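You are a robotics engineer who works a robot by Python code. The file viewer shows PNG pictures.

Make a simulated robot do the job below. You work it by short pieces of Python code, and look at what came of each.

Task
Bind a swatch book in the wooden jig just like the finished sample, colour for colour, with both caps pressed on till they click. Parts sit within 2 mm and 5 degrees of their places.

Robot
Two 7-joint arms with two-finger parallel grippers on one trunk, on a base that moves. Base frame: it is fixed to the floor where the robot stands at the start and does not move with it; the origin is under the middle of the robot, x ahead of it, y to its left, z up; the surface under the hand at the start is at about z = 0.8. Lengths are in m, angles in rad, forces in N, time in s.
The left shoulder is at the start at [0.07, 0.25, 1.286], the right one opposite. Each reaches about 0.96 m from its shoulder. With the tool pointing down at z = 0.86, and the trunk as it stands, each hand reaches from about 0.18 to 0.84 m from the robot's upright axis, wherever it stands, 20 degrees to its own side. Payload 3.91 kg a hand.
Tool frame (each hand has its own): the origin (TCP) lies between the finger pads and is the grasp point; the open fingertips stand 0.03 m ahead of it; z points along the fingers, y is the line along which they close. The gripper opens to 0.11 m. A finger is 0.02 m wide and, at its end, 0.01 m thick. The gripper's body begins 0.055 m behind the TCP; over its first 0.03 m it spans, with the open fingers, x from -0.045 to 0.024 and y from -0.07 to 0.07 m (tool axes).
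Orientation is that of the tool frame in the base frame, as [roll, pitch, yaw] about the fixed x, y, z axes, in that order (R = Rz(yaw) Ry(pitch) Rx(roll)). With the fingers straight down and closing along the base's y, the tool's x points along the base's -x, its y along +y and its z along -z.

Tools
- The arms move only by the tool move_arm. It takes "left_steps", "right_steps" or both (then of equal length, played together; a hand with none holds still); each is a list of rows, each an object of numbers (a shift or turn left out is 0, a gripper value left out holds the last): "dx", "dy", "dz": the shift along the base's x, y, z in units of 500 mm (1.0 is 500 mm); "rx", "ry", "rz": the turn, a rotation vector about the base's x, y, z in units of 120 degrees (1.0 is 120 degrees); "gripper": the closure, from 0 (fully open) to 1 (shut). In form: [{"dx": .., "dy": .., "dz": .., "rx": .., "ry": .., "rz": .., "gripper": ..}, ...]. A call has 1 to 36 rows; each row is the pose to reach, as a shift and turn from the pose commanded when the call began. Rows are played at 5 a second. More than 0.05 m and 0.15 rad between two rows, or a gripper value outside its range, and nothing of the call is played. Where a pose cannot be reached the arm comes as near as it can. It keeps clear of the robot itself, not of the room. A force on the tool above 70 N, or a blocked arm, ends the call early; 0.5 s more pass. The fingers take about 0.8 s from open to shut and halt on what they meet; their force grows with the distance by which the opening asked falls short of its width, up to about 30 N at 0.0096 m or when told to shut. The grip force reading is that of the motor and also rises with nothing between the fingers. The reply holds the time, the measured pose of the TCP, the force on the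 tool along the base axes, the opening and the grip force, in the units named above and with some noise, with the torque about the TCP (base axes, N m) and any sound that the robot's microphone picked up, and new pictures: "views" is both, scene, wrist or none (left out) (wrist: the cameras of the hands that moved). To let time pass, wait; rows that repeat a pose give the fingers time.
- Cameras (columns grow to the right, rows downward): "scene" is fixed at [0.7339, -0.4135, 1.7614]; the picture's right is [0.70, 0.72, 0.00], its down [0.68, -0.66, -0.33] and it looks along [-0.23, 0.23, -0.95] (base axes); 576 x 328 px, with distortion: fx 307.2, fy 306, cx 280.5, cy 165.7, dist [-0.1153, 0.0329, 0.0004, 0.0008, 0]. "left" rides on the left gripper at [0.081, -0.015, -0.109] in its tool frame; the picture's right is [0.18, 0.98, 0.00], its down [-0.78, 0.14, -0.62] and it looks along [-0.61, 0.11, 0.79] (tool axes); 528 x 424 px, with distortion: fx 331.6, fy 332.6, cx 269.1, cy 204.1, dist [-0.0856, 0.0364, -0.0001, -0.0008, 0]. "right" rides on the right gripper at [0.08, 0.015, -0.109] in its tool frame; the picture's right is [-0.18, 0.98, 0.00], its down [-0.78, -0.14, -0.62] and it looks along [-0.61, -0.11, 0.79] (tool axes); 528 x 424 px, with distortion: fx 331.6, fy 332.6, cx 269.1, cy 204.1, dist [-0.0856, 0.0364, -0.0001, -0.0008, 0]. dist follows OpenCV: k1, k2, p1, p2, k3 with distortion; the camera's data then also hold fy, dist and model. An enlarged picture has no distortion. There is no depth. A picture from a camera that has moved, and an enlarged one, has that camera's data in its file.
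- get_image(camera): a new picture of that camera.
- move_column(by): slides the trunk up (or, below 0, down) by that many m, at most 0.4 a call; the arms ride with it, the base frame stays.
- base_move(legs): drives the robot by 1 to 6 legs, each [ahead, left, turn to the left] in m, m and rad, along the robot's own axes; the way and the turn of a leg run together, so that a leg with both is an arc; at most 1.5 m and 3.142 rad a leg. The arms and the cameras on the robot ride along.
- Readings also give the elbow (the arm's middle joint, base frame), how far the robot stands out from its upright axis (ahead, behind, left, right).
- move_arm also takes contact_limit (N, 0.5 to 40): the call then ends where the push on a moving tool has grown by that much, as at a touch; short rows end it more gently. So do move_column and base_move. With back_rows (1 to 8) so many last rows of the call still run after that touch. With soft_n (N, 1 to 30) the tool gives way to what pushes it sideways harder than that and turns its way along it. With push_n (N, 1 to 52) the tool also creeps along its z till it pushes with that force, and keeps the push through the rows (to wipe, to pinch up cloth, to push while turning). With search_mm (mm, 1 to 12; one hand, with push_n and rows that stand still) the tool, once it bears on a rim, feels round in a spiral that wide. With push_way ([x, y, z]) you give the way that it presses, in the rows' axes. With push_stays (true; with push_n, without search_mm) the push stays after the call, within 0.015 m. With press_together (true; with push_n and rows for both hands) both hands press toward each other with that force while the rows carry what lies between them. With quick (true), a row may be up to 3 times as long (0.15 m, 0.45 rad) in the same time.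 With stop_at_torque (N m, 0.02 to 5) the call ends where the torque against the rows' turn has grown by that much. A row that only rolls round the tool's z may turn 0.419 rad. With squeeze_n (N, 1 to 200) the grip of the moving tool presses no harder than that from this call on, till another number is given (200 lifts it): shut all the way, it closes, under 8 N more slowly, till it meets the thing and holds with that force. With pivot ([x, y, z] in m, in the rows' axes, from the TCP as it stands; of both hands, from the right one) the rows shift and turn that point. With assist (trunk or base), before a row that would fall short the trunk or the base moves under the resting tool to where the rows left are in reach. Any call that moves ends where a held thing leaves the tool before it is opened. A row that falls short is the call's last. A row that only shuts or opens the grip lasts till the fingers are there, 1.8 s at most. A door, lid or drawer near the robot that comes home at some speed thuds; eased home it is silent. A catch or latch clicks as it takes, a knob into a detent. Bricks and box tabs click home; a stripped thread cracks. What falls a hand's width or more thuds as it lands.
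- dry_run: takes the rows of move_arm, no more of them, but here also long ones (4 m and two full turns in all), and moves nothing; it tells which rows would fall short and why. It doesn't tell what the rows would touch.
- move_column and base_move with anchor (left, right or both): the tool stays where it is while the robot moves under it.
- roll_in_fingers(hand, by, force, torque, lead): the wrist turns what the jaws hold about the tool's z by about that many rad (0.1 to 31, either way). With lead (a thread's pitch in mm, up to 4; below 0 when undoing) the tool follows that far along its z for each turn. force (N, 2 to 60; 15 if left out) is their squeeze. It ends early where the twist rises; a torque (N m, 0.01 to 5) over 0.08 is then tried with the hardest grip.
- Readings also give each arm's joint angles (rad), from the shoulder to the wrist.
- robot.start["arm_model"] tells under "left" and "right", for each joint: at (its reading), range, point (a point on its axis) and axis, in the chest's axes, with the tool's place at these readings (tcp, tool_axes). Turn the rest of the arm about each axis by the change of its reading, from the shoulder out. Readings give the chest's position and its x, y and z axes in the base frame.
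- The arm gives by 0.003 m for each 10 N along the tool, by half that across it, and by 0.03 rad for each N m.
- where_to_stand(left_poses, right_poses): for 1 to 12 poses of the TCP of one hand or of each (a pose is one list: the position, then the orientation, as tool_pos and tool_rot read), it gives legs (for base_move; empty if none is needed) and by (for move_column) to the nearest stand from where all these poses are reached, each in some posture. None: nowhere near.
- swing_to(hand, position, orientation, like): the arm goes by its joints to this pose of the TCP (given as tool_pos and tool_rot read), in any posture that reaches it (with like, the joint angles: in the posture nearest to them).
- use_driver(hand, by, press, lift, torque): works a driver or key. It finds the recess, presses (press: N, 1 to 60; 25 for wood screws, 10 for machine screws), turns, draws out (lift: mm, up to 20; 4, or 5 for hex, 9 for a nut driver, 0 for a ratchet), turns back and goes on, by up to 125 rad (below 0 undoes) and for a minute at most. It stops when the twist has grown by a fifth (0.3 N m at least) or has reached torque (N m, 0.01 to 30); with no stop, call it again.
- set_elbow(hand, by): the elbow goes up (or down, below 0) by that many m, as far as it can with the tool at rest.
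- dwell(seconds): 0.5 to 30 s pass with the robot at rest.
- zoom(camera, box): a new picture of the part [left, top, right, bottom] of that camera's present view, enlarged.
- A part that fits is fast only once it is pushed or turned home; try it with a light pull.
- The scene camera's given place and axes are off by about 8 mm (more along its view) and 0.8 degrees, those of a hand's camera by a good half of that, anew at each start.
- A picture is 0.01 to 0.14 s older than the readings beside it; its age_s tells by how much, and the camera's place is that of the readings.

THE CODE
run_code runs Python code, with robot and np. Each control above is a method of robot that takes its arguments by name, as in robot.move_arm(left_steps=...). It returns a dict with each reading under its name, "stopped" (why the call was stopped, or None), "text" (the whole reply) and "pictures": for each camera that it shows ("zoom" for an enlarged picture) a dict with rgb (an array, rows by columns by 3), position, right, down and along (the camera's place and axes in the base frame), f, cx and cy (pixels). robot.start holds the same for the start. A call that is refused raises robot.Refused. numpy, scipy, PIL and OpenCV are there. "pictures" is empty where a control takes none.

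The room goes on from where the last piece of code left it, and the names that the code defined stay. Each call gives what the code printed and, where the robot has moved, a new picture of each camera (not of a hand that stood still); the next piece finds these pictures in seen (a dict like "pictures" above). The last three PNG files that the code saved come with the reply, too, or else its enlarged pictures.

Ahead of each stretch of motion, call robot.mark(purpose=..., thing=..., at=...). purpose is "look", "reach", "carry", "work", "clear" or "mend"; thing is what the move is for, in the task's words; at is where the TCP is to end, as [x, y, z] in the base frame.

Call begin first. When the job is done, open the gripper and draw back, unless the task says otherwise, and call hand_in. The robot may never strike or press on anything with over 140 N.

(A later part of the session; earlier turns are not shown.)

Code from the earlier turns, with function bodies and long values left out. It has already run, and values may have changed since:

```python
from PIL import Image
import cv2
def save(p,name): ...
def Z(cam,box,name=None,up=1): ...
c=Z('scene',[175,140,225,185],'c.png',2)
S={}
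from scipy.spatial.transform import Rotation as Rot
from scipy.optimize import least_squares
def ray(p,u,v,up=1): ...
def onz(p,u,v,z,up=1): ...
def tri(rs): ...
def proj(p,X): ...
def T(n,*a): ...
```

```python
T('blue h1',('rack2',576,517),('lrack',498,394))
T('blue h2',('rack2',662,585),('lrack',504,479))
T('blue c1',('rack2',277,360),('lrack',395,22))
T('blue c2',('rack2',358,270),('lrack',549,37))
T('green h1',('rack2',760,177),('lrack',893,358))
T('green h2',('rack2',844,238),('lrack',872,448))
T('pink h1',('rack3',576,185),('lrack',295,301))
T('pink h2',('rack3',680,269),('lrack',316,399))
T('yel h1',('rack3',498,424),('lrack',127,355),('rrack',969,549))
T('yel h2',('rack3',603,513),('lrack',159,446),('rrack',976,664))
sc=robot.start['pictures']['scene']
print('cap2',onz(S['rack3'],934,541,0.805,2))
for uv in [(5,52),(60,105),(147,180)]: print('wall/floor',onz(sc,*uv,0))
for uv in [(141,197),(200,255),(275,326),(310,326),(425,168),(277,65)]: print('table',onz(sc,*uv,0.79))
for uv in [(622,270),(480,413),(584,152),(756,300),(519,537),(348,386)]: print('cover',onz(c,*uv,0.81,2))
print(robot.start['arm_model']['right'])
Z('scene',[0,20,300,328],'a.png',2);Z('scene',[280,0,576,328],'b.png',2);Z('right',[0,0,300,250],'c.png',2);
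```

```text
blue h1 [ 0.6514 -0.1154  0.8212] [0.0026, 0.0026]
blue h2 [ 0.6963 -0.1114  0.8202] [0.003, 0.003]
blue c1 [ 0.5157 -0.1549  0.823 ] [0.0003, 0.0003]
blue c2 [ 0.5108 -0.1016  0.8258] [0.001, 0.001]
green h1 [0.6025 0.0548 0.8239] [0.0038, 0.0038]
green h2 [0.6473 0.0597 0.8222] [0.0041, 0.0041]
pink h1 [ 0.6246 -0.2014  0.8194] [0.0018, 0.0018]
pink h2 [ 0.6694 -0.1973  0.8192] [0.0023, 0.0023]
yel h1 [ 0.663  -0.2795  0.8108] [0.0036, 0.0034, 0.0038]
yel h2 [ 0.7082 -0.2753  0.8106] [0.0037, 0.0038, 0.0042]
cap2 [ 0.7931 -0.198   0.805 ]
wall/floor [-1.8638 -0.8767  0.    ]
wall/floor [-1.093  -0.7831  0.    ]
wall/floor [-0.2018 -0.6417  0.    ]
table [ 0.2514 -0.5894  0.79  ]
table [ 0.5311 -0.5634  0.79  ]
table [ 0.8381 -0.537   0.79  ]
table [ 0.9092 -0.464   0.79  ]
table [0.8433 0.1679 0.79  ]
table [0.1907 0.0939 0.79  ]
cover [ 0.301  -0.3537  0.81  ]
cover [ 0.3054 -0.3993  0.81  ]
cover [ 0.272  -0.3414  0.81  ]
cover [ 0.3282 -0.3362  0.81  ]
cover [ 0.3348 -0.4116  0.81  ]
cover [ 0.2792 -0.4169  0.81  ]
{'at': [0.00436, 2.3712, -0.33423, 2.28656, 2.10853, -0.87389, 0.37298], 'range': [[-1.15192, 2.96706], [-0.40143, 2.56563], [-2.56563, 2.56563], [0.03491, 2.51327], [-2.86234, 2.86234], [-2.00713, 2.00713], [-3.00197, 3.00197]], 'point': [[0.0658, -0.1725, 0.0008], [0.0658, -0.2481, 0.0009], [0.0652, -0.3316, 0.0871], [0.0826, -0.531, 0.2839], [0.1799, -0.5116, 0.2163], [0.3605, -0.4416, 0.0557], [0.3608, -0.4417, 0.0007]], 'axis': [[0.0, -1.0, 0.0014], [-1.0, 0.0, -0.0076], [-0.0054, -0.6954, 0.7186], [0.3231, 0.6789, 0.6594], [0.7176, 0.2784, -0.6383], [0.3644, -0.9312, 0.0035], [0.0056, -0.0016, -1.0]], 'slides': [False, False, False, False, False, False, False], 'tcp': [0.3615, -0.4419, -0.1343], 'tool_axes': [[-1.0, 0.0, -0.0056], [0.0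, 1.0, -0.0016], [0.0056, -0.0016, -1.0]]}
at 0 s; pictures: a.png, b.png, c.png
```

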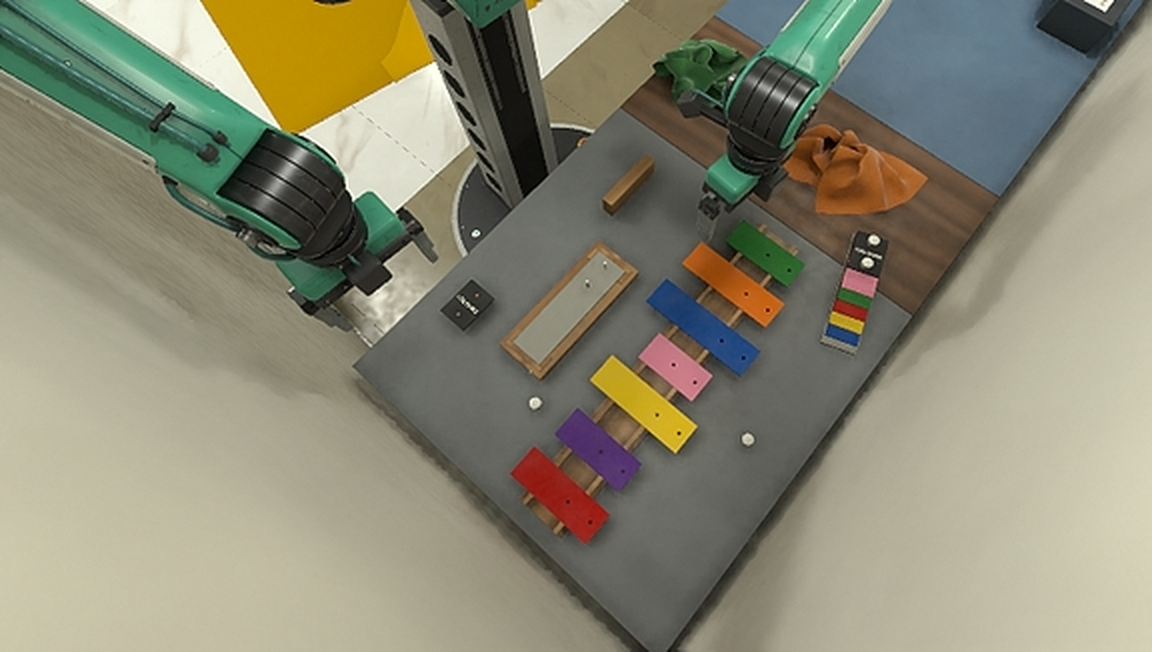

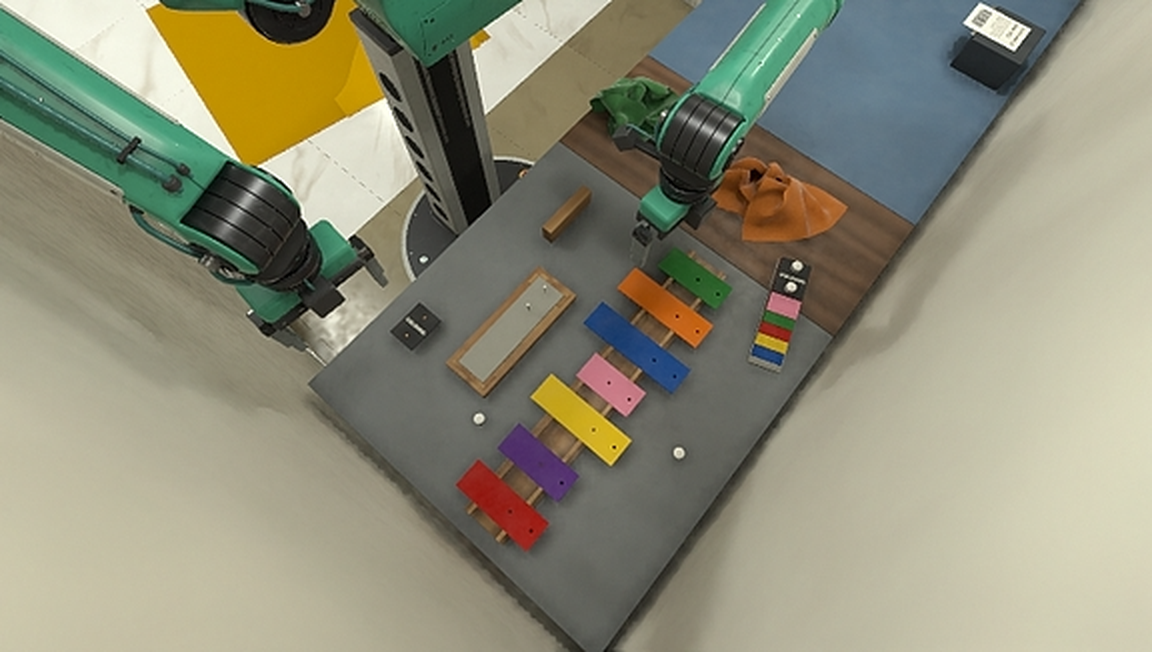

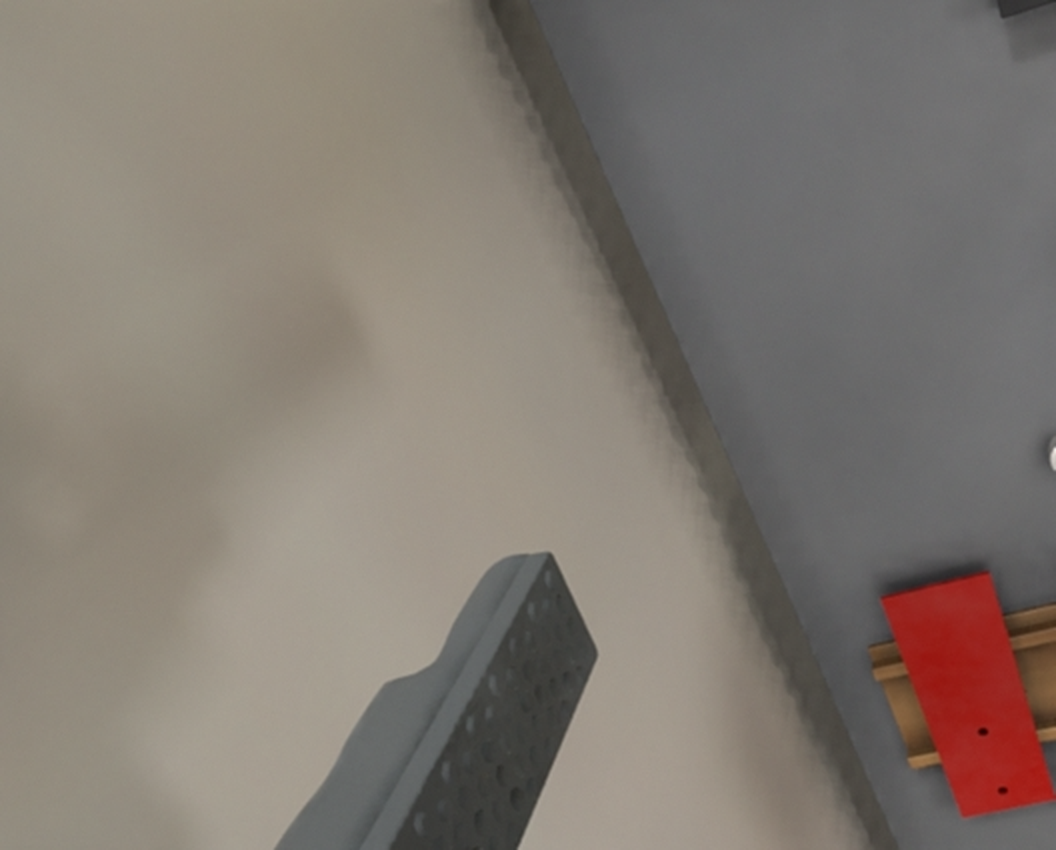

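```python
AM=robot.start['arm_model']
def fk(hand,q,chest=None,axes=None):
    m=AM[hand];R=np.eye(3);t=np.zeros(3);pts=[]
    for i in range(7):
        p=np.array(m['point'][i]);a=np.array(m['axis'][i]);a=a/np.linalg.norm(a)
        pts.append(R@p+t)
        Ri=Rot.from_rotvec(a*(q[i]-m['at'][i])).as_matrix()
        t=R@(p-Ri@p)+t;R=R@Ri
    P=R@np.array(m['tcp'])+t;Rt=R@np.array(m['tool_axes']).T
    ch=np.array(robot.start['chest position']) if chest is None else np.array(chest)
    A=np.eye(3) if axes is None else axes
    return A@P+ch,A@Rt,np.array(pts)@A.T+ch
def Rdown(h): return Rot.from_euler('xyz',[np.pi,0,np.pi+h]).as_matrix()
def simpath(hand,q,P1,R1,chest=None,axes=None,n=30):
    q=np.array(q,float);P0,R0,_=fk(hand,q,chest,axes);rv=Rot.from_matrix(R1@R0.T).as_rotvec()
    rg=np.array(AM[hand]['range']);el=[]
    for s in np.linspace(0,1,n+1)[1:]:
        Pt=P0+s*(np.array(P1)-P0);Rt=Rot.from_rotvec(rv*s).as_matrix()@R0
        for it in range(6):
            P,R,pts=fk(hand,q,chest,axes);e=np.r_[Pt-P,0.3*Rot.from_matrix(Rt@R.T).as_rotvec()]
            if np.linalg.norm(e)<1e-4:break
            J=np.zeros((6,7))
            for i in range(7):
                dq=q.copy();dq[i]+=1e-5;Pi,Ri,_=fk(hand,dq,chest,axes);J[:,i]=np.r_[Pi-P,0.3*Rot.from_matrix(Ri@R.T).as_rotvec()]/1e-5
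            for k in range(3):
                d=J.T@np.linalg.solve(J@J.T+1e-4*np.eye(6),e)
                bad=((q+d<rg[:,0]+.02)&(d<0))|((q+d>rg[:,1]-.02)&(d>0))
                if not bad.any():break
                J[:,bad]=0
            q=np.clip(q+d,rg[:,0]+.02,rg[:,1]-.02)
        el.append(pts[3])
    el=np.array(el);clear=(el[:,1]-(-0.628+0.094*el[:,0])-0.087)
    return q,np.linalg.norm(e),el[-1],clear.min()
H=0.094
targets={'blue':([0.674,-0.113,0.84],H),'yellow':([0.685,-0.277,0.84],H),'red':([0.66,-0.47,0.84],H),'green':([0.61,0.055,0.84],H),'pink':([0.64,-0.2,0.84],H),'cover':([0.303,-0.376,0.84],H+np.pi/2),'cap1':([0.511,-0.406,0.825],H+np.pi/4),'cap2':([0.793,-0.198,0.825],H)}
jig=([0.424,-0.185,0.85],H+np.pi/2)
for dy in [0,0.15,0.22]:
    ch=np.array(robot.start['chest position'])+[0,dy,0];q=robot.start['right_joint angles'];print('dy',dy)
    for k,(P,h) in targets.items():
        q,e,el,cl=simpath('right',q,P,Rdown(h),ch,n=12);print(k,q.round(2),round(e,3),el.round(2),round(cl,3))
        q,e,el,cl=simpath('right',q,jig[0],Rdown(jig[1]),ch,n=12);print('  jig',q.round(2),round(e,3),el.round(2),round(cl,3))
for hand in ['right','left']:
  P0=np.array(robot.start[hand+'_tool_pos'])
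  for k,(P,h) in list(targets.items())+[('jig',jig)]:
    d=(np.array(P)-P0)/0.5
    r=robot.dry_run(**{hand+'_steps':[dict(dx=d[0],dy=d[1],dz=d[2],rz=h/np.radians(120))]})
    print(hand,k,r['text'])
```

```text
dy 0
blue [-0.98  2.54  0.47  1.94  1.85 -0.51  0.86] 0.252 [ 0.36 -0.47  1.46] -0.002
  jig [-1.12  2.55  0.39  2.21  1.3  -0.53 -0.15] 0.099 [ 0.38 -0.47  1.42] 0.037
yellow [-1.12  2.55  0.38  1.69  2.   -0.52  0.56] 0.15 [ 0.38 -0.47  1.42] 0.037
  jig [-1.13  2.55  0.4   2.2   1.3  -0.54 -0.14] 0.096 [ 0.38 -0.47  1.42] 0.037
red [-1.13  2.54  0.14  1.57  2.06 -0.43  0.38] 0.105 [ 0.38 -0.47  1.41] 0.029
  jig [-1.13  2.54  0.4   2.2   1.3  -0.54 -0.14] 0.096 [ 0.38 -0.47  1.41] 0.032
green [-1.13  2.54  0.7   1.98  1.77 -0.54  1.02] 0.292 [ 0.38 -0.46  1.42] 0.037
  jig [-1.13  2.54  0.4   2.2   1.3  -0.54 -0.14] 0.096 [ 0.38 -0.47  1.41] 0.037
pink [-1.13  2.54  0.47  1.82  1.82 -0.54  0.81] 0.154 [ 0.38 -0.47  1.42] 0.037
  jig [-1.13  2.54  0.4   2.2   1.3  -0.54 -0.14] 0.096 [ 0.38 -0.47  1.41] 0.037
cover [-1.13  2.15  0.04  2.27  0.78 -0.57 -0.14] 0.022 [ 0.28 -0.58  1.36] -0.069
  jig [-1.13  2.31  0.45  2.26  1.26 -0.64 -0.27] 0.126 [ 0.33 -0.54  1.39] -0.034
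cap1 [-1.13  2.53  0.07  1.82  1.94 -0.3  -0.23] 0.052 [ 0.38 -0.48  1.41] -0.026
  jig [-1.13  2.53  0.4   2.21  1.3  -0.54 -0.15] 0.097 [ 0.38 -0.47  1.41] 0.029
cap2 [-1.13  2.53  0.51  1.65  1.94 -0.54  0.62] 0.246 [ 0.38 -0.47  1.41] 0.033
  jig [-1.13  2.54  0.4   2.2   1.3  -0.54 -0.14] 0.095 [ 0.38 -0.47  1.41] 0.036
dy 0.15
blue [-1.13  2.53  0.42  1.71  1.94 -0.54  0.62] 0.146 [ 0.38 -0.32  1.41] 0.143
  jig [-1.13  2.54  0.13  2.08  1.26 -0.36 -0.26] 0.028 [ 0.38 -0.32  1.41] 0.179
yellow [-1.13  2.54  0.19  1.51  2.34 -0.49  0.13] 0.114 [ 0.38 -0.32  1.41] 0.182
  jig [-1.12  2.54  0.12  2.08  1.26 -0.36 -0.27] 0.03 [ 0.38 -0.32  1.41] 0.179
red [-1.13  2.45  0.02  1.41  2.26 -0.46  0.04] 0.126 [ 0.36 -0.35  1.4 ] 0.154
  jig [-1.12  2.55  0.11  2.09  1.27 -0.35 -0.27] 0.032 [ 0.38 -0.32  1.42] 0.156
green [-1.12  2.55  0.57  1.95  1.7  -0.56  1.01] 0.2 [ 0.38 -0.32  1.42] 0.183
  jig [-1.13  2.54  0.13  2.08  1.26 -0.37 -0.27] 0.028 [ 0.38 -0.33  1.41] 0.18
pink [-1.13  2.54  0.28  1.67  2.07 -0.49  0.44] 0.103 [ 0.38 -0.32  1.41] 0.18
  jig [-1.13  2.54  0.13  2.08  1.26 -0.36 -0.26] 0.028 [ 0.38 -0.32  1.41] 0.179
cover [-0.99  2.18 -0.32  2.02  0.92 -0.21 -0.42] 0.0 [ 0.27 -0.43  1.39] 0.084
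  jig [-1.13  2.3   0.25  2.11  1.27 -0.55 -0.44] 0.044 [ 0.32 -0.4   1.39] 0.087
cap1 [-1.13  2.27  0.05  1.64  1.94 -0.4  -0.54] 0.047 [ 0.31 -0.41  1.38] 0.106
  jig [-1.13  2.43  0.19  2.09  1.27 -0.45 -0.36] 0.034 [ 0.35 -0.36  1.4 ] 0.114
cap2 [-1.13  2.43  0.42  1.54  2.04 -0.55  0.35] 0.217 [ 0.36 -0.36  1.4 ] 0.149
  jig [-1.13  2.5   0.15  2.08  1.27 -0.4  -0.3 ] 0.03 [ 0.37 -0.34  1.41] 0.14
dy 0.22
blue [-1.08  2.53  0.29  1.68  2.08 -0.49  0.44] 0.14 [ 0.37 -0.26  1.43] 0.209
  jig [-1.13  2.49  0.01  1.99  1.37 -0.27 -0.48] 0.01 [ 0.37 -0.27  1.41] 0.209
yellow [-1.13  2.49  0.17  1.52  2.05 -0.47  0.33] 0.122 [ 0.37 -0.27  1.41] 0.235
  jig [-1.13  2.5   0.01  1.99  1.37 -0.27 -0.48] 0.009 [ 0.37 -0.27  1.41] 0.216
red [-1.13  2.34  0.06  1.36  2.06 -0.48  0.09] 0.147 [ 0.33 -0.32  1.39] 0.193
  jig [-1.12  2.38  0.08  2.    1.38 -0.38 -0.56] 0.016 [ 0.34 -0.31  1.4 ] 0.192
green [-1.12  2.38  0.54  1.97  1.63 -0.59  0.92] 0.193 [ 0.34 -0.3   1.4 ] 0.205
  jig [-1.13  2.37  0.1   2.    1.37 -0.4  -0.56] 0.012 [ 0.34 -0.31  1.39] 0.196
pink [-1.13  2.51  0.21  1.64  1.97 -0.45  0.48] 0.096 [ 0.37 -0.26  1.41] 0.242
  jig [-1.13  2.51  0.01  1.99  1.37 -0.26 -0.47] 0.009 [ 0.37 -0.27  1.41] 0.217
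cover [-1.07  2.31 -0.47  1.87  1.21  0.09 -0.66] 0.0 [ 0.31 -0.33  1.4 ] 0.18
  jig [-1.12  2.46  0.03  2.    1.38 -0.31 -0.51] 0.013 [ 0.36 -0.28  1.41] 0.17
cap1 [-1.13  2.2   0.03  1.52  2.11 -0.45 -0.81] 0.052 [ 0.29 -0.35  1.37] 0.155
  jig [-1.13  2.39  0.08  1.99  1.37 -0.37 -0.55] 0.011 [ 0.34 -0.3   1.4 ] 0.165
cap2 [-1.13  2.39  0.37  1.48  2.11 -0.55  0.21] 0.208 [ 0.35 -0.3   1.4 ] 0.208
  jig [-1.13  2.4   0.08  1.99  1.37 -0.37 -0.54] 0.011 [ 0.35 -0.3   1.4 ] 0.183
right blue every row is in reach
right yellow every row is in reach
right red every row is in reach
right green right hand would fall short: row 1 (row 1: the arm would meet the other arm; short by 0.248 m and 0.035 rad; the last pose is in reach with the trunk moved by 0.05 m; with assist the robot looks for a place from which the rows are in reach)
right pink every row is in reach
right cover every row is in reach
right cap1 every row is in reach
right cap2 every row is in reach
right jig every row is in reach
left blue every row is in reach
left yellow left hand would fall short: row 1 (row 1: the arm would meet the robot's body; short by 0.1 m and 0.017 rad; no clear posture reaches the last pose from here; it does with the base 0.071 m ahead and -0.071 to the left and the trunk moved by -0.15; with assist the robot looks for a place from which the rows are in reach)
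left red left hand would fall short: row 1 (row 1: joint 2 at its end (1 is at the shoulder); short by 0.253 m and 0.052 rad; no clear posture reaches the last pose from here; it does with the base 0.212 m ahead and -0.212 to the left; with assist the robot looks for a place from which the rows are in reach)
left green every row is in reach
left pink left hand would fall short: row 1 (row 1: joint 2 at its end (1 is at the shoulder); short by 0.009 m and 0.0 rad; the last pose is in reach with the trunk moved by -0.05 m; with assist the robot looks for a place from which the rows are in reach)
left cover left hand would fall short: row 1 (row 1: the arm would meet the robot's body; short by 0.13 m and 0.454 rad; no clear posture reaches the last pose from here; it does with the base 0.0 m ahead and -0.1 to the left and the trunk moved by -0.15; with assist the robot looks for a place from which the rows are in reach)
left cap1 left hand would fall short: row 1 (row 1: joint 2 at its end (1 is at the shoulder); short by 0.156 m and 0.314 rad; no clear posture reaches the last pose from here; it does with the base 0.0 m ahead and -0.2 to the left; with assist the robot looks for a place from which the rows are in reach)
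left cap2 left hand would fall short: row 1 (row 1: joint 2 at its end (1 is at the shoulder); short by 0.129 m and 0.035 rad; no clear posture reaches the last pose from here; it does with the base 0.141 m ahead and -0.141 to the left; with assist the robot looks for a place from which the rows are in reach)
left jig every row is in reach
at 0 s; pictures: scene
```

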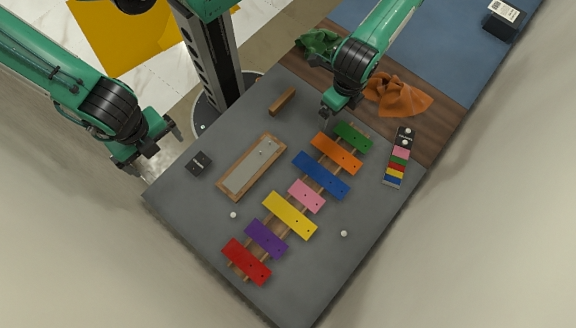

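```python
def ik(hand,q0,P,R,ch,ax,w=0.003):
    rg=np.array(AM[hand]['range']);q0=np.array(q0,float)
    def f(q):
        p,r,_=fk(hand,q,ch,ax);return np.r_[p-P,0.3*Rot.from_matrix(r@R.T).as_rotvec(),w*(q-q0)]
    s=least_squares(f,np.clip(q0,rg[:,0]+.03,rg[:,1]-.03),bounds=(rg[:,0]+.02,rg[:,1]-.02));return s.x,np.linalg.norm(s.fun[:6])
for bx,by,th in [(0,0.17,0.0),(-0.01,0.16,0.25),(-0.01,0.16,0.35)]:
    ch=np.array([bx,by,1.286]);ax=Rot.from_euler('z',th).as_matrix();print('base',bx,by,th)
    for q0 in [[1.5,0.5,-1.3,1.3,-1.7,1.3,-1],[1.5,0.5,1.3,1.3,1.7,1.3,1],[1.5,0.5,-1.3,1.3,1.7,-1.3,0.5],[1.5,0.5,1.3,1.3,-1.7,-1.3,-1]]:
        q,e=ik('right',q0,np.array([0.66,-0.113,0.95]),Rdown(H),ch,ax);print(' ik',q.round(2),round(e,4),fk('right',q,ch,ax)[2][3])
    q,e=ik('right',[1.5,0.5,-1.3,1.3,1.7,-1.3,0.5],np.array([0.66,-0.113,0.95]),Rdown(H),ch,ax)
    for k,(P,h) in targets.items():
        q,e,el,cl=simpath('right',q,P,Rdown(h),ch,ax,n=12);print(k,q.round(2),round(e,3),el.round(2),round(cl,3))
        q,e,el,cl=simpath('right',q,jig[0],Rdown(jig[1]),ch,ax,n=12);print('  jig',q.round(2),round(e,3),el.round(2),round(cl,3))
for i in range(5):
    r=robot.get_image(camera='right');print(r.keys() if i==0 else '',r['pictures']['right']['position'],r['pictures']['right']['right'],r.get('right_tool_pos'))
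```

```text
base 0 0.17 0.0
 ik [ 1.33  0.73 -1.58  1.41 -1.72  1.38 -2.54] 0.0001 [ 0.3686 -0.3297  1.2134]
 ik [ 1.85 -0.38  2.49  1.41  1.07  0.86  2.34] 0.0002 [0.4314 0.0598 1.3747]
 ik [ 1.33  0.73 -1.58  1.41  1.42 -1.38  0.6 ] 0.0 [ 0.3689 -0.3297  1.2147]
 ik [ 1.85 -0.38  2.49  1.41 -2.08 -0.86 -0.8 ] 0.0001 [0.4314 0.0598 1.3747]
blue [ 1.19  0.62 -1.62  1.19  1.38 -1.21  0.51] 0.0 [ 0.38 -0.29  1.16] 0.179
  jig [ 1.19  1.18 -1.85  2.01  1.14 -1.09 -0.7 ] 0.0 [ 0.22 -0.44  1.22] 0.08
yellow [ 1.21  0.75 -1.64  0.97  1.53 -1.16  0.14] 0.0 [ 0.35 -0.34  1.18] 0.083
  jig [ 1.2   1.17 -1.85  2.01  1.14 -1.09 -0.7 ] 0.0 [ 0.22 -0.44  1.22] 0.08
red [ 1.18  0.78 -1.64  0.49  1.75 -1.17 -0.41] 0.0 [ 0.34 -0.34  1.17] 0.078
  jig [ 1.21  1.17 -1.87  2.01  1.14 -1.08 -0.7 ] 0.0 [ 0.23 -0.44  1.22] 0.078
green [ 1.15  0.45 -1.61  1.39  1.23 -1.3   0.91] 0.0 [ 0.4  -0.23  1.14] 0.09
  jig [ 1.21  1.17 -1.87  2.01  1.14 -1.08 -0.7 ] 0.0 [ 0.23 -0.44  1.22] 0.08
pink [ 1.2   0.8  -1.66  1.28  1.42 -1.16  0.43] 0.0 [ 0.34 -0.35  1.18] 0.084
  jig [ 1.21  1.17 -1.87  2.01  1.14 -1.08 -0.7 ] 0.0 [ 0.23 -0.44  1.22] 0.08
cover [ 1.15  1.64 -1.95  1.97  1.22 -0.83 -1.2 ] 0.0 [ 0.05 -0.48  1.28] 0.055
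  jig [ 1.21  1.17 -1.87  2.01  1.14 -1.08 -0.7 ] 0.0 [ 0.23 -0.44  1.22] 0.055
cap1 [ 1.18  1.22 -1.79  1.4   1.53 -0.97 -0.68] 0.0 [ 0.21 -0.45  1.22] 0.071
  jig [ 1.22  1.17 -1.87  2.01  1.14 -1.08 -0.7 ] 0.0 [ 0.23 -0.44  1.22] 0.071
cap2 [ 1.21  0.21 -1.59  0.12  1.62 -1.19 -0.19] 0.013 [ 0.44 -0.14  1.15] 0.087
  jig [ 1.23  1.17 -1.89  2.01  1.14 -1.07 -0.7 ] 0.0 [ 0.23 -0.44  1.22] 0.08
base -0.01 0.16 0.25
 ik [ 1.28  1.09 -1.55  1.6  -1.71  1.33 -2.46] 0.0001 [ 0.3897 -0.35    1.2294]
 ik [ 1.57 -0.38  1.96  1.6   1.58  1.18  2.08] 0.0001 [0.4489 0.1571 1.2802]
 ik [ 1.27  1.09 -1.55  1.6   1.43 -1.34  0.68] 0.0 [ 0.3895 -0.35    1.229 ]
 ik [ 1.57 -0.38  1.96  1.6  -1.56 -1.18 -1.06] 0.0001 [0.4489 0.1571 1.2802]
blue [ 1.13  0.97 -1.6   1.39  1.39 -1.15  0.62] 0.0 [ 0.41 -0.32  1.18] 0.156
  jig [ 1.04  1.48 -1.8   2.12  1.08 -0.98 -0.62] 0.0 [ 0.26 -0.44  1.26] 0.08
yellow [ 1.13  1.12 -1.63  1.19  1.56 -1.08  0.23] 0.0 [ 0.37 -0.36  1.21] 0.082
  jig [ 1.05  1.48 -1.8   2.12  1.08 -0.97 -0.62] 0.0 [ 0.26 -0.44  1.26] 0.08
red [ 1.08  1.19 -1.68  0.79  1.86 -1.05 -0.31] 0.0 [ 0.35 -0.38  1.21] 0.078
  jig [ 1.06  1.48 -1.82  2.12  1.08 -0.97 -0.62] 0.0 [ 0.26 -0.44  1.26] 0.078
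green [ 1.11  0.77 -1.58  1.58  1.22 -1.25  1.03] 0.0 [ 0.44 -0.25  1.15] 0.087
  jig [ 1.07  1.48 -1.83  2.12  1.08 -0.97 -0.62] 0.0 [ 0.26 -0.44  1.26] 0.08
pink [ 1.14  1.15 -1.66  1.46  1.43 -1.07  0.52] 0.0 [ 0.36 -0.37  1.21] 0.083
  jig [ 1.07  1.48 -1.83  2.12  1.08 -0.97 -0.62] 0.0 [ 0.26 -0.44  1.26] 0.08
cover [ 0.92  1.88 -1.97  2.02  1.21 -0.58 -1.13] 0.0 [ 0.13 -0.46  1.34] 0.065
  jig [ 1.07  1.48 -1.83  2.12  1.08 -0.97 -0.62] 0.0 [ 0.26 -0.44  1.26] 0.065
cap1 [ 1.07  1.53 -1.82  1.51  1.61 -0.82 -0.67] 0.0 [ 0.24 -0.44  1.27] 0.072
  jig [ 1.07  1.48 -1.83  2.12  1.08 -0.97 -0.62] 0.0 [ 0.26 -0.44  1.26] 0.072
cap2 [ 1.17  0.72 -1.6   0.65  1.63 -1.15  0.07] 0.0 [ 0.46 -0.23  1.16] 0.085
  jig [ 1.08  1.48 -1.84  2.12  1.08 -0.97 -0.61] 0.0 [ 0.26 -0.44  1.26] 0.08
base -0.01 0.16 0.35
 ik [ 1.25  1.24 -1.55  1.67 -1.7   1.3  -2.44] 0.0001 [ 0.3961 -0.3524  1.2416]
 ik [ 1.4  -0.33  1.74  1.67  1.76  1.37  2.03] 0.0 [0.4537 0.1847 1.218 ]
 ik [ 1.25  1.24 -1.55  1.67  1.44 -1.3   0.7 ] 0.0 [ 0.3961 -0.3524  1.2413]
 ik [ 1.39 -0.33  1.73  1.67 -1.38 -1.37 -1.11] 0.0 [0.4533 0.1847 1.2167]
blue [ 1.1   1.12 -1.61  1.47  1.4  -1.1   0.65] 0.0 [ 0.42 -0.32  1.2 ] 0.153
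  jig [ 0.97  1.6  -1.8   2.15  1.05 -0.89 -0.58] 0.0 [ 0.28 -0.43  1.28] 0.089
yellow [ 1.09  1.27 -1.65  1.26  1.6  -1.02  0.24] 0.0 [ 0.38 -0.36  1.22] 0.091
  jig [ 0.97  1.6  -1.81  2.15  1.05 -0.89 -0.58] 0.0 [ 0.28 -0.43  1.28] 0.089
red [ 1.03  1.33 -1.72  0.85  1.96 -0.99 -0.33] 0.0 [ 0.36 -0.38  1.23] 0.087
  jig [ 0.99  1.6  -1.82  2.15  1.05 -0.89 -0.58] 0.0 [ 0.28 -0.43  1.28] 0.087
green [ 1.09  0.91 -1.59  1.66  1.23 -1.21  1.08] 0.0 [ 0.46 -0.25  1.17] 0.095
  jig [ 1.    1.6  -1.83  2.15  1.05 -0.89 -0.58] 0.0 [ 0.28 -0.43  1.28] 0.089
pink [ 1.11  1.29 -1.68  1.53  1.46 -1.01  0.53] 0.0 [ 0.38 -0.37  1.23] 0.091
  jig [ 1.    1.6  -1.83  2.15  1.05 -0.89 -0.58] 0.0 [ 0.28 -0.43  1.28] 0.089
cover [ 0.81  1.95 -2.02  2.01  1.19 -0.42 -1.08] 0.0 [ 0.17 -0.44  1.37] 0.079
  jig [ 1.    1.6  -1.84  2.15  1.05 -0.89 -0.58] 0.0 [ 0.28 -0.43  1.28] 0.079
cap1 [ 1.02  1.65 -1.86  1.53  1.68 -0.73 -0.7 ] 0.0 [ 0.26 -0.43  1.29] 0.083
  jig [ 1.    1.6  -1.83  2.15  1.05 -0.89 -0.58] 0.0 [ 0.28 -0.43  1.28] 0.083
cap2 [ 1.14  0.91 -1.62  0.8   1.66 -1.11  0.13] 0.0 [ 0.46 -0.25  1.18] 0.093
  jig [ 1.01  1.6  -1.84  2.15  1.05 -0.89 -0.58] 0.0 [ 0.28 -0.43  1.28] 0.089
dict_keys(['stopped', 'text', 'taken', 'pictures']) [ 0.2887 -0.4307  1.256 ] [0.1779 0.9841 0.001 ] None
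 [ 0.2887 -0.4307  1.256 ] [0.1779 0.9841 0.001 ] None
 [ 0.2887 -0.4307  1.256 ] [0.1779 0.9841 0.001 ] None
 [ 0.2887 -0.4307  1.256 ] [0.1779 0.9841 0.001 ] None
 [ 0.2887 -0.4307  1.256 ] [0.1779 0.9841 0.001 ] None
at 0 s; pictures: none, as the robot has not moved
```

```python
# keep clean scene pictures of every part before anything moves
SC={}
for k,X in dict(posts=[0.424,-0.185,0.82],tail=[0.436,-0.33,0.81],cover=[0.303,-0.376,0.81],cap1=[0.511,-0.406,0.8],cap2=[0.793,-0.198,0.8],blue=[0.674,-0.113,0.815],yellow=[0.685,-0.277,0.81],red=[0.68,-0.47,0.805],green=[0.625,0.057,0.82],pink=[0.645,-0.2,0.815],purple=[0.665,-0.38,0.805],orange=[0.66,-0.02,0.82],sample=[0.70,0.21,0.82]).items():
    d=np.array(X)-sc['position'];x=d@sc['right']/(d@sc['along']);y=d@sc['down']/(d@sc['along']);r2=x*x+y*y;kk=1-0.1153*r2+0.0329*r2*r2
    u=sc['cx']+sc['f']*x*kk;v=sc['cy']+sc['fy']*y*kk
    SC[k]=Z('scene',[u-40,v-24,u+40,v+24])
robot.mark(purpose='reach',thing='blue swatch (stand with the elbow clear of the wall)',at=[0.46,-0.18,1.148])
r=robot.base_move(legs=[[0.013,0.16,0.25]])
print(r['text'])
last=r
```

```text
time: 2.0
left_tool_pos: [0.5372, 0.259, 1.0609]
left_tool_rot: [3.14, -0.001, -2.898]
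left_contact_force: [0.3, 0.4, 0.2]
left_ft_torque: [-0.01, 0.01, -0.02]
left_width: 0.1101
left_finger_force: 0.0
left_joint angles: [1.452, 0.236, -1.508, 1.628, -1.686, 1.613, -1.756]
left_elbow: [0.3621, 0.5898, 1.2419]
right_tool_pos: [0.4572, -0.1805, 1.1469]
right_tool_rot: [3.141, 0.0, -2.899]
right_contact_force: [-0.5, 0.6, 0.0]
right_ft_torque: [0.0, 0.03, 0.01]
right_width: 0.11
right_finger_force: 0.0
right_joint angles: [0.003, 2.37, -0.335, 2.286, 2.108, -0.874, 0.372]
right_elbow: [0.2052, -0.3318, 1.5674]
trunk travel left (down, up): [-0.721, 0.219]
robot x, y, heading: [-0.0078, 0.1622, 0.244]
stands out: [0.598, 0.29, 0.385, 0.618]
chest position: [-0.0033, 0.1636, 1.2849]
chest axes: [[0.9708, 0.2399, -0.0032], [-0.2399, 0.9708, 0.0011], [0.0034, -0.0003, 1.0]]
at 2 s; pictures: scene, right, left, 054_zoom.png, 055_zoom.png, 056_zoom.png
```

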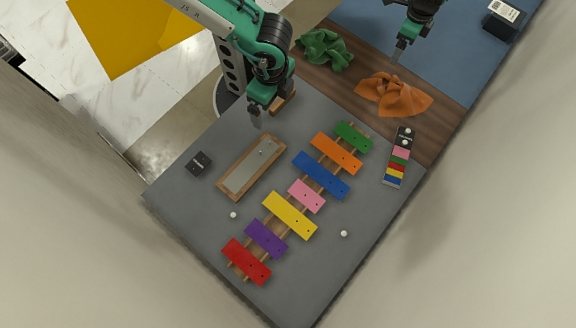

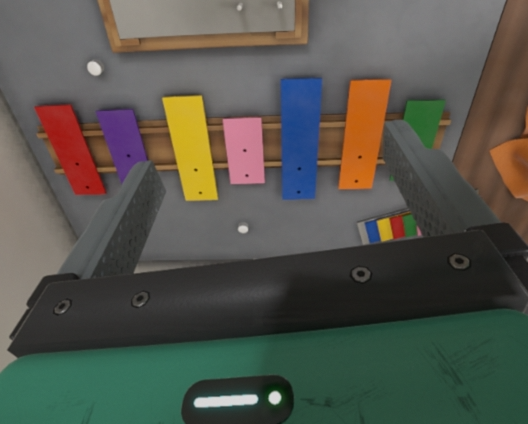

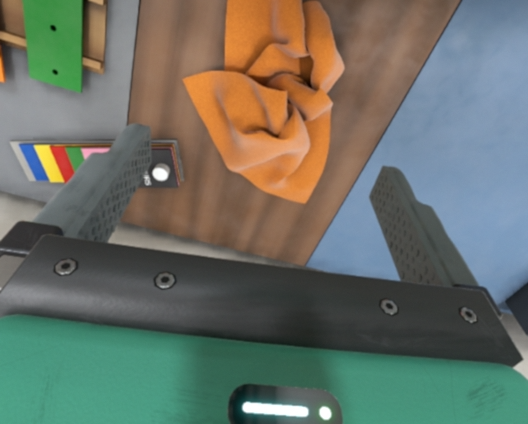

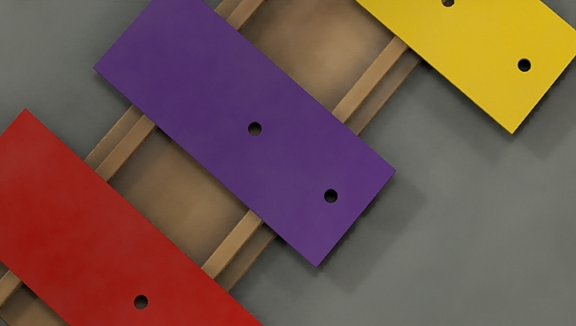

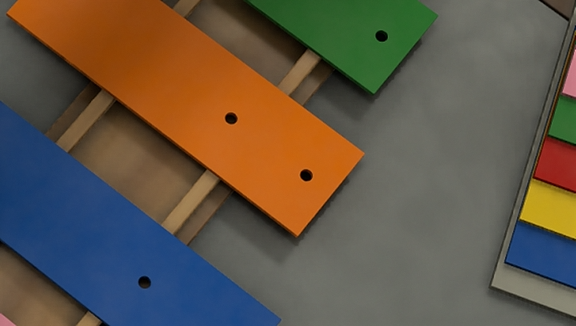

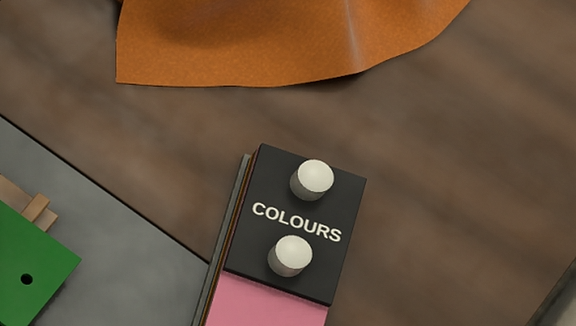

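```python
def camR(p):
    M=np.array([p['right'],p['down'],p['along']]).T;U,_,Vt=np.linalg.svd(M);return U@Vt
VIEW={};OBS=[];PT={};MOUNT={k:np.zeros(6) for k in ['scene','left','right']};VN={}
def addview(name,cam,p,sp=0.0005,sr=0.001):
    VIEW[name]=dict(cam=cam,pos=np.array(p['position']),R=camR(p),sp=sp,sr=sr);VN[name]=np.zeros(6)
def pose(v,mount=None,vn=None):
    V=VIEW[v];m=(MOUNT[V['cam']] if mount is None else mount);n=VN[v] if vn is None else vn
    return V['pos']+V['R']@m[:3]+n[:3],Rot.from_rotvec(n[3:]).as_matrix()@V['R']@Rot.from_rotvec(m[3:]).as_matrix()
def nxy(v,X):
    o,R=pose(v);d=(np.array(X)-o)@R;return d[...,:2]/d[...,2:]
def pix2n(p,u,v,up=1): return np.array([((u+.5)/up-.5-p['cx'])/p['f'],((v+.5)/up-.5-p['cy'])/p['f']])
def n2pix(p,n): return np.array([p['cx'],p['cy']])+p['f']*np.array(n)
def back(v,n,z):
    o,R=pose(v);d=R@np.r_[n,1];return o+d*(z-o[2])/d[2]
INT={k:robot.start['pictures'][k] for k in MOUNT}
def look(v,X,zoom=5.5,name=None,up=2):
    cam=VIEW[v]['cam'];I=INT[cam];x,y=nxy(v,X);r2=x*x+y*y;kk=1+I['dist'][0]*r2+I['dist'][1]*r2*r2
    u=I['cx']+I['f']*x*kk;w=I['cy']+I['fy']*y*kk;Hh,W=I['rgb'].shape[:2];a=W/zoom/2;b=Hh/zoom/2
    u=np.clip(u,a,W-a);w=np.clip(w,b,Hh-b)
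    return Z(cam,[float(u-a),float(w-b),float(u+a),float(w+b)],name,up)
from scipy import ndimage as ndi
def blob(p,uv,rpx,search=40):
    """round spot that differs from its surround; returns ellipse"""
    im=np.asarray(p['rgb']).astype(np.float32);g=im.max(2)
    dog=cv2.GaussianBlur(g,(0,0),rpx*1.2)-cv2.GaussianBlur(g,(0,0),rpx*0.6)
    yy,xx=np.mgrid[:g.shape[0],:g.shape[1]];dog[(xx-uv[0])**2+(yy-uv[1])**2>search**2]=-1e9
    cy,cx=np.unravel_index(dog.argmax(),g.shape);c=np.array([cx,cy],float)
    for it in range(2):
        pts=[];rs=np.arange(0,1.9*rpx,0.25)
        for a in np.linspace(0,2*np.pi,60,endpoint=False):
            d=np.array([np.cos(a),np.sin(a)]);P=c+rs[:,None]*d
            pr=np.stack([ndi.map_coordinates(im[...,k],[P[:,1],P[:,0]],order=1,mode='nearest') for k in range(3)],1)@[.3,.59,.11]
            out=np.median(pr[rs>1.5*rpx]);mn=pr.min();th=(out+mn)/2
            i=np.where(pr<th)[0]
            if len(i)==0 or i[-1]+1>=len(rs):continue
            i=i[-1];pts.append(c+d*(rs[i]+0.25*(th-pr[i])/(pr[i+1]-pr[i])))
        pts=np.array(pts,np.float32);e=cv2.fitEllipse(pts);c=np.array(e[0])
    a=np.radians(e[2]);q=(pts-c)@np.array([[np.cos(a),-np.sin(a)],[np.sin(a),np.cos(a)]])/(np.array(e[1])/2)
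    return c,e,float(np.std(np.linalg.norm(q,axis=1))*np.mean(e[1])/2)
def addobs(v,name,n,s):
    global OBS
    OBS=[o for o in OBS if not(o[0]==v and o[1]==name)];OBS.append((v,name,np.array(n),s))
TH=[]
def thumb(p,c,label,half=40,marks=None):
    im=cv2.getRectSubPix(np.asarray(p['rgb']).astype(np.uint8),(2*half+1,2*half+1),(float(c[0]),float(c[1])));im=cv2.resize(im,(200,200),interpolation=cv2.INTER_CUBIC)
    cv2.drawMarker(im,(100,100),(0,255,255),cv2.MARKER_CROSS,8,1);cv2.putText(im,label,(2,12),0,0.4,(255,255,255),1);TH.append(im)
def sheet(name='a.png',n=6):
    global TH
    if not TH:return
    while len(TH)%n:TH.append(np.zeros_like(TH[0]))
    Image.fromarray(np.vstack([np.hstack(TH[i:i+n]) for i in range(0,len(TH),n)])).save(name);TH=[]
def hole(v,name,p=None,search_mm=12,X=None,add=True):
    X=PT[name] if X is None else X
    if p is None:p=look(v,X)
    o,R=pose(v);dep=(X-o)@R[:,2];s=p['f']/dep
    c,e,rms=blob(p,n2pix(p,nxy(v,X)),0.0032*s,search_mm*1e-3*s)
    thumb(p,c,f'{v} {name} {rms:.2f}',int(0.008*s))
    n=pix2n(p,*c)
    if add:addobs(v,name,n,max(0.3,rms)/p['f'])
    return n,max(e[1])/s,rms
for k,X in dict(red1=[0.6631,-0.4707,0.8044],red2=[0.709,-0.4663,0.8034],purple1=[0.6437,-0.3825,0.8046],purple2=[0.6895,-0.3781,0.8037],yellow1=[0.663,-0.2795,0.8108],yellow2=[0.7082,-0.2753,0.8106],pink1=[0.6246,-0.2014,0.8194],pink2=[0.6694,-0.1973,0.8192],blue1=[0.6514,-0.1154,0.8212],blue2=[0.6963,-0.1114,0.8202],green1=[0.6025,0.0548,0.8239],green2=[0.6473,0.0597,0.8222]).items():PT[k]=np.array(X)
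PT['orange1']=onz(S['rack2'],674,331,0.82,2);PT['orange2']=onz(S['rack2'],759,396,0.82,2)
addview('S','scene',sc,1e-6,1e-6);addview('R0','right',robot.start['pictures']['right'],0.002,0.002);addview('L0','left',robot.start['pictures']['left'],0.002,0.002)
addview('R1','right',seen['right']);addview('L1','left',seen['left'])
for k in list(PT):
    n,d,rms=hole('S',k,SC[k[:-1]]);PT[k]=back('S',n,0.81);print(k,PT[k],round(d,4),round(rms,2))
for k in PT:
    if k in('purple2','green1','green2'):continue
    print(k,hole('R1',k,search_mm=16))
for k in ['green1','green2']:print(k,hole('L1',k,search_mm=18))
sheet('a.png')
S['R1posts']=Z('right',[205,0,315,60],'b.png',2)
S['R1tail']=Z('right',[75,0,175,85],'c.png',2)
```

```text
red1 [ 0.6634 -0.4696  0.81  ] 0.0064 0.52
red2 [ 0.7092 -0.4654  0.81  ] 0.0063 0.09
purple1 [ 0.6433 -0.3808  0.81  ] 0.0066 0.78
purple2 [ 0.6897 -0.377   0.81  ] 0.0061 0.13
yellow1 [ 0.6641 -0.2762  0.81  ] 0.0061 0.09
yellow2 [ 0.7099 -0.2719  0.81  ] 0.0061 0.06
pink1 [ 0.6249 -0.198   0.81  ] 0.006 0.08
pink2 [ 0.6706 -0.1936  0.81  ] 0.006 0.09
blue1 [ 0.6522 -0.1098  0.81  ] 0.0059 0.11
blue2 [ 0.698  -0.1055  0.81  ] 0.006 0.1
green1 [0.6019 0.0656 0.81  ] 0.006 0.07
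green2 [0.6476 0.0699 0.81  ] 0.006 0.06
orange1 [ 0.6246 -0.0172  0.81  ] 0.006 0.06
orange2 [ 0.6702 -0.0128  0.81  ] 0.006 0.07
red1 (array([-0.5939, -0.1237]), np.float64(0.006640723319594893), 0.06429877643122615)
red2 (array([-0.5607, -0.052 ]), np.float64(0.006584571714304097), 0.06002955809676576)
purple1 (array([-0.4305, -0.1475]), np.float64(0.006279188042061147), 0.09388551457128841)
yellow1 (array([-0.2222, -0.1037]), np.float64(0.00589589488297114), 0.09848183555873549)
yellow2 (array([-0.2083, -0.0341]), np.float64(0.005893086717284607), 0.0844958893550606)
pink1 (array([-0.074 , -0.1612]), np.float64(0.005820242053145197), 0.06713137843176771)
pink2 (array([-0.0674, -0.0858]), np.float64(0.005831776243001386), 0.08209766553698715)
blue1 (array([ 0.0911, -0.1065]), np.float64(0.005852041954481275), 0.08708976112399675)
blue2 (array([ 0.0892, -0.0366]), np.float64(0.006009106606797601), 0.10228534155209838)
orange1 (array([ 0.2759, -0.1427]), np.float64(0.006068982397277218), 0.08304014783349982)
orange2 (array([ 0.2643, -0.0692]), np.float64(0.005991644574705496), 0.07898452491935926)
green1 (array([-0.6798, -0.5534]), np.float64(0.007802056681054982), 0.11088593412922651)
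green2 (array([-0.6706, -0.4128]), np.float64(0.007491171629252173), 0.11232277053722983)
at 2 s; pictures: a.png, b.png, c.png
```

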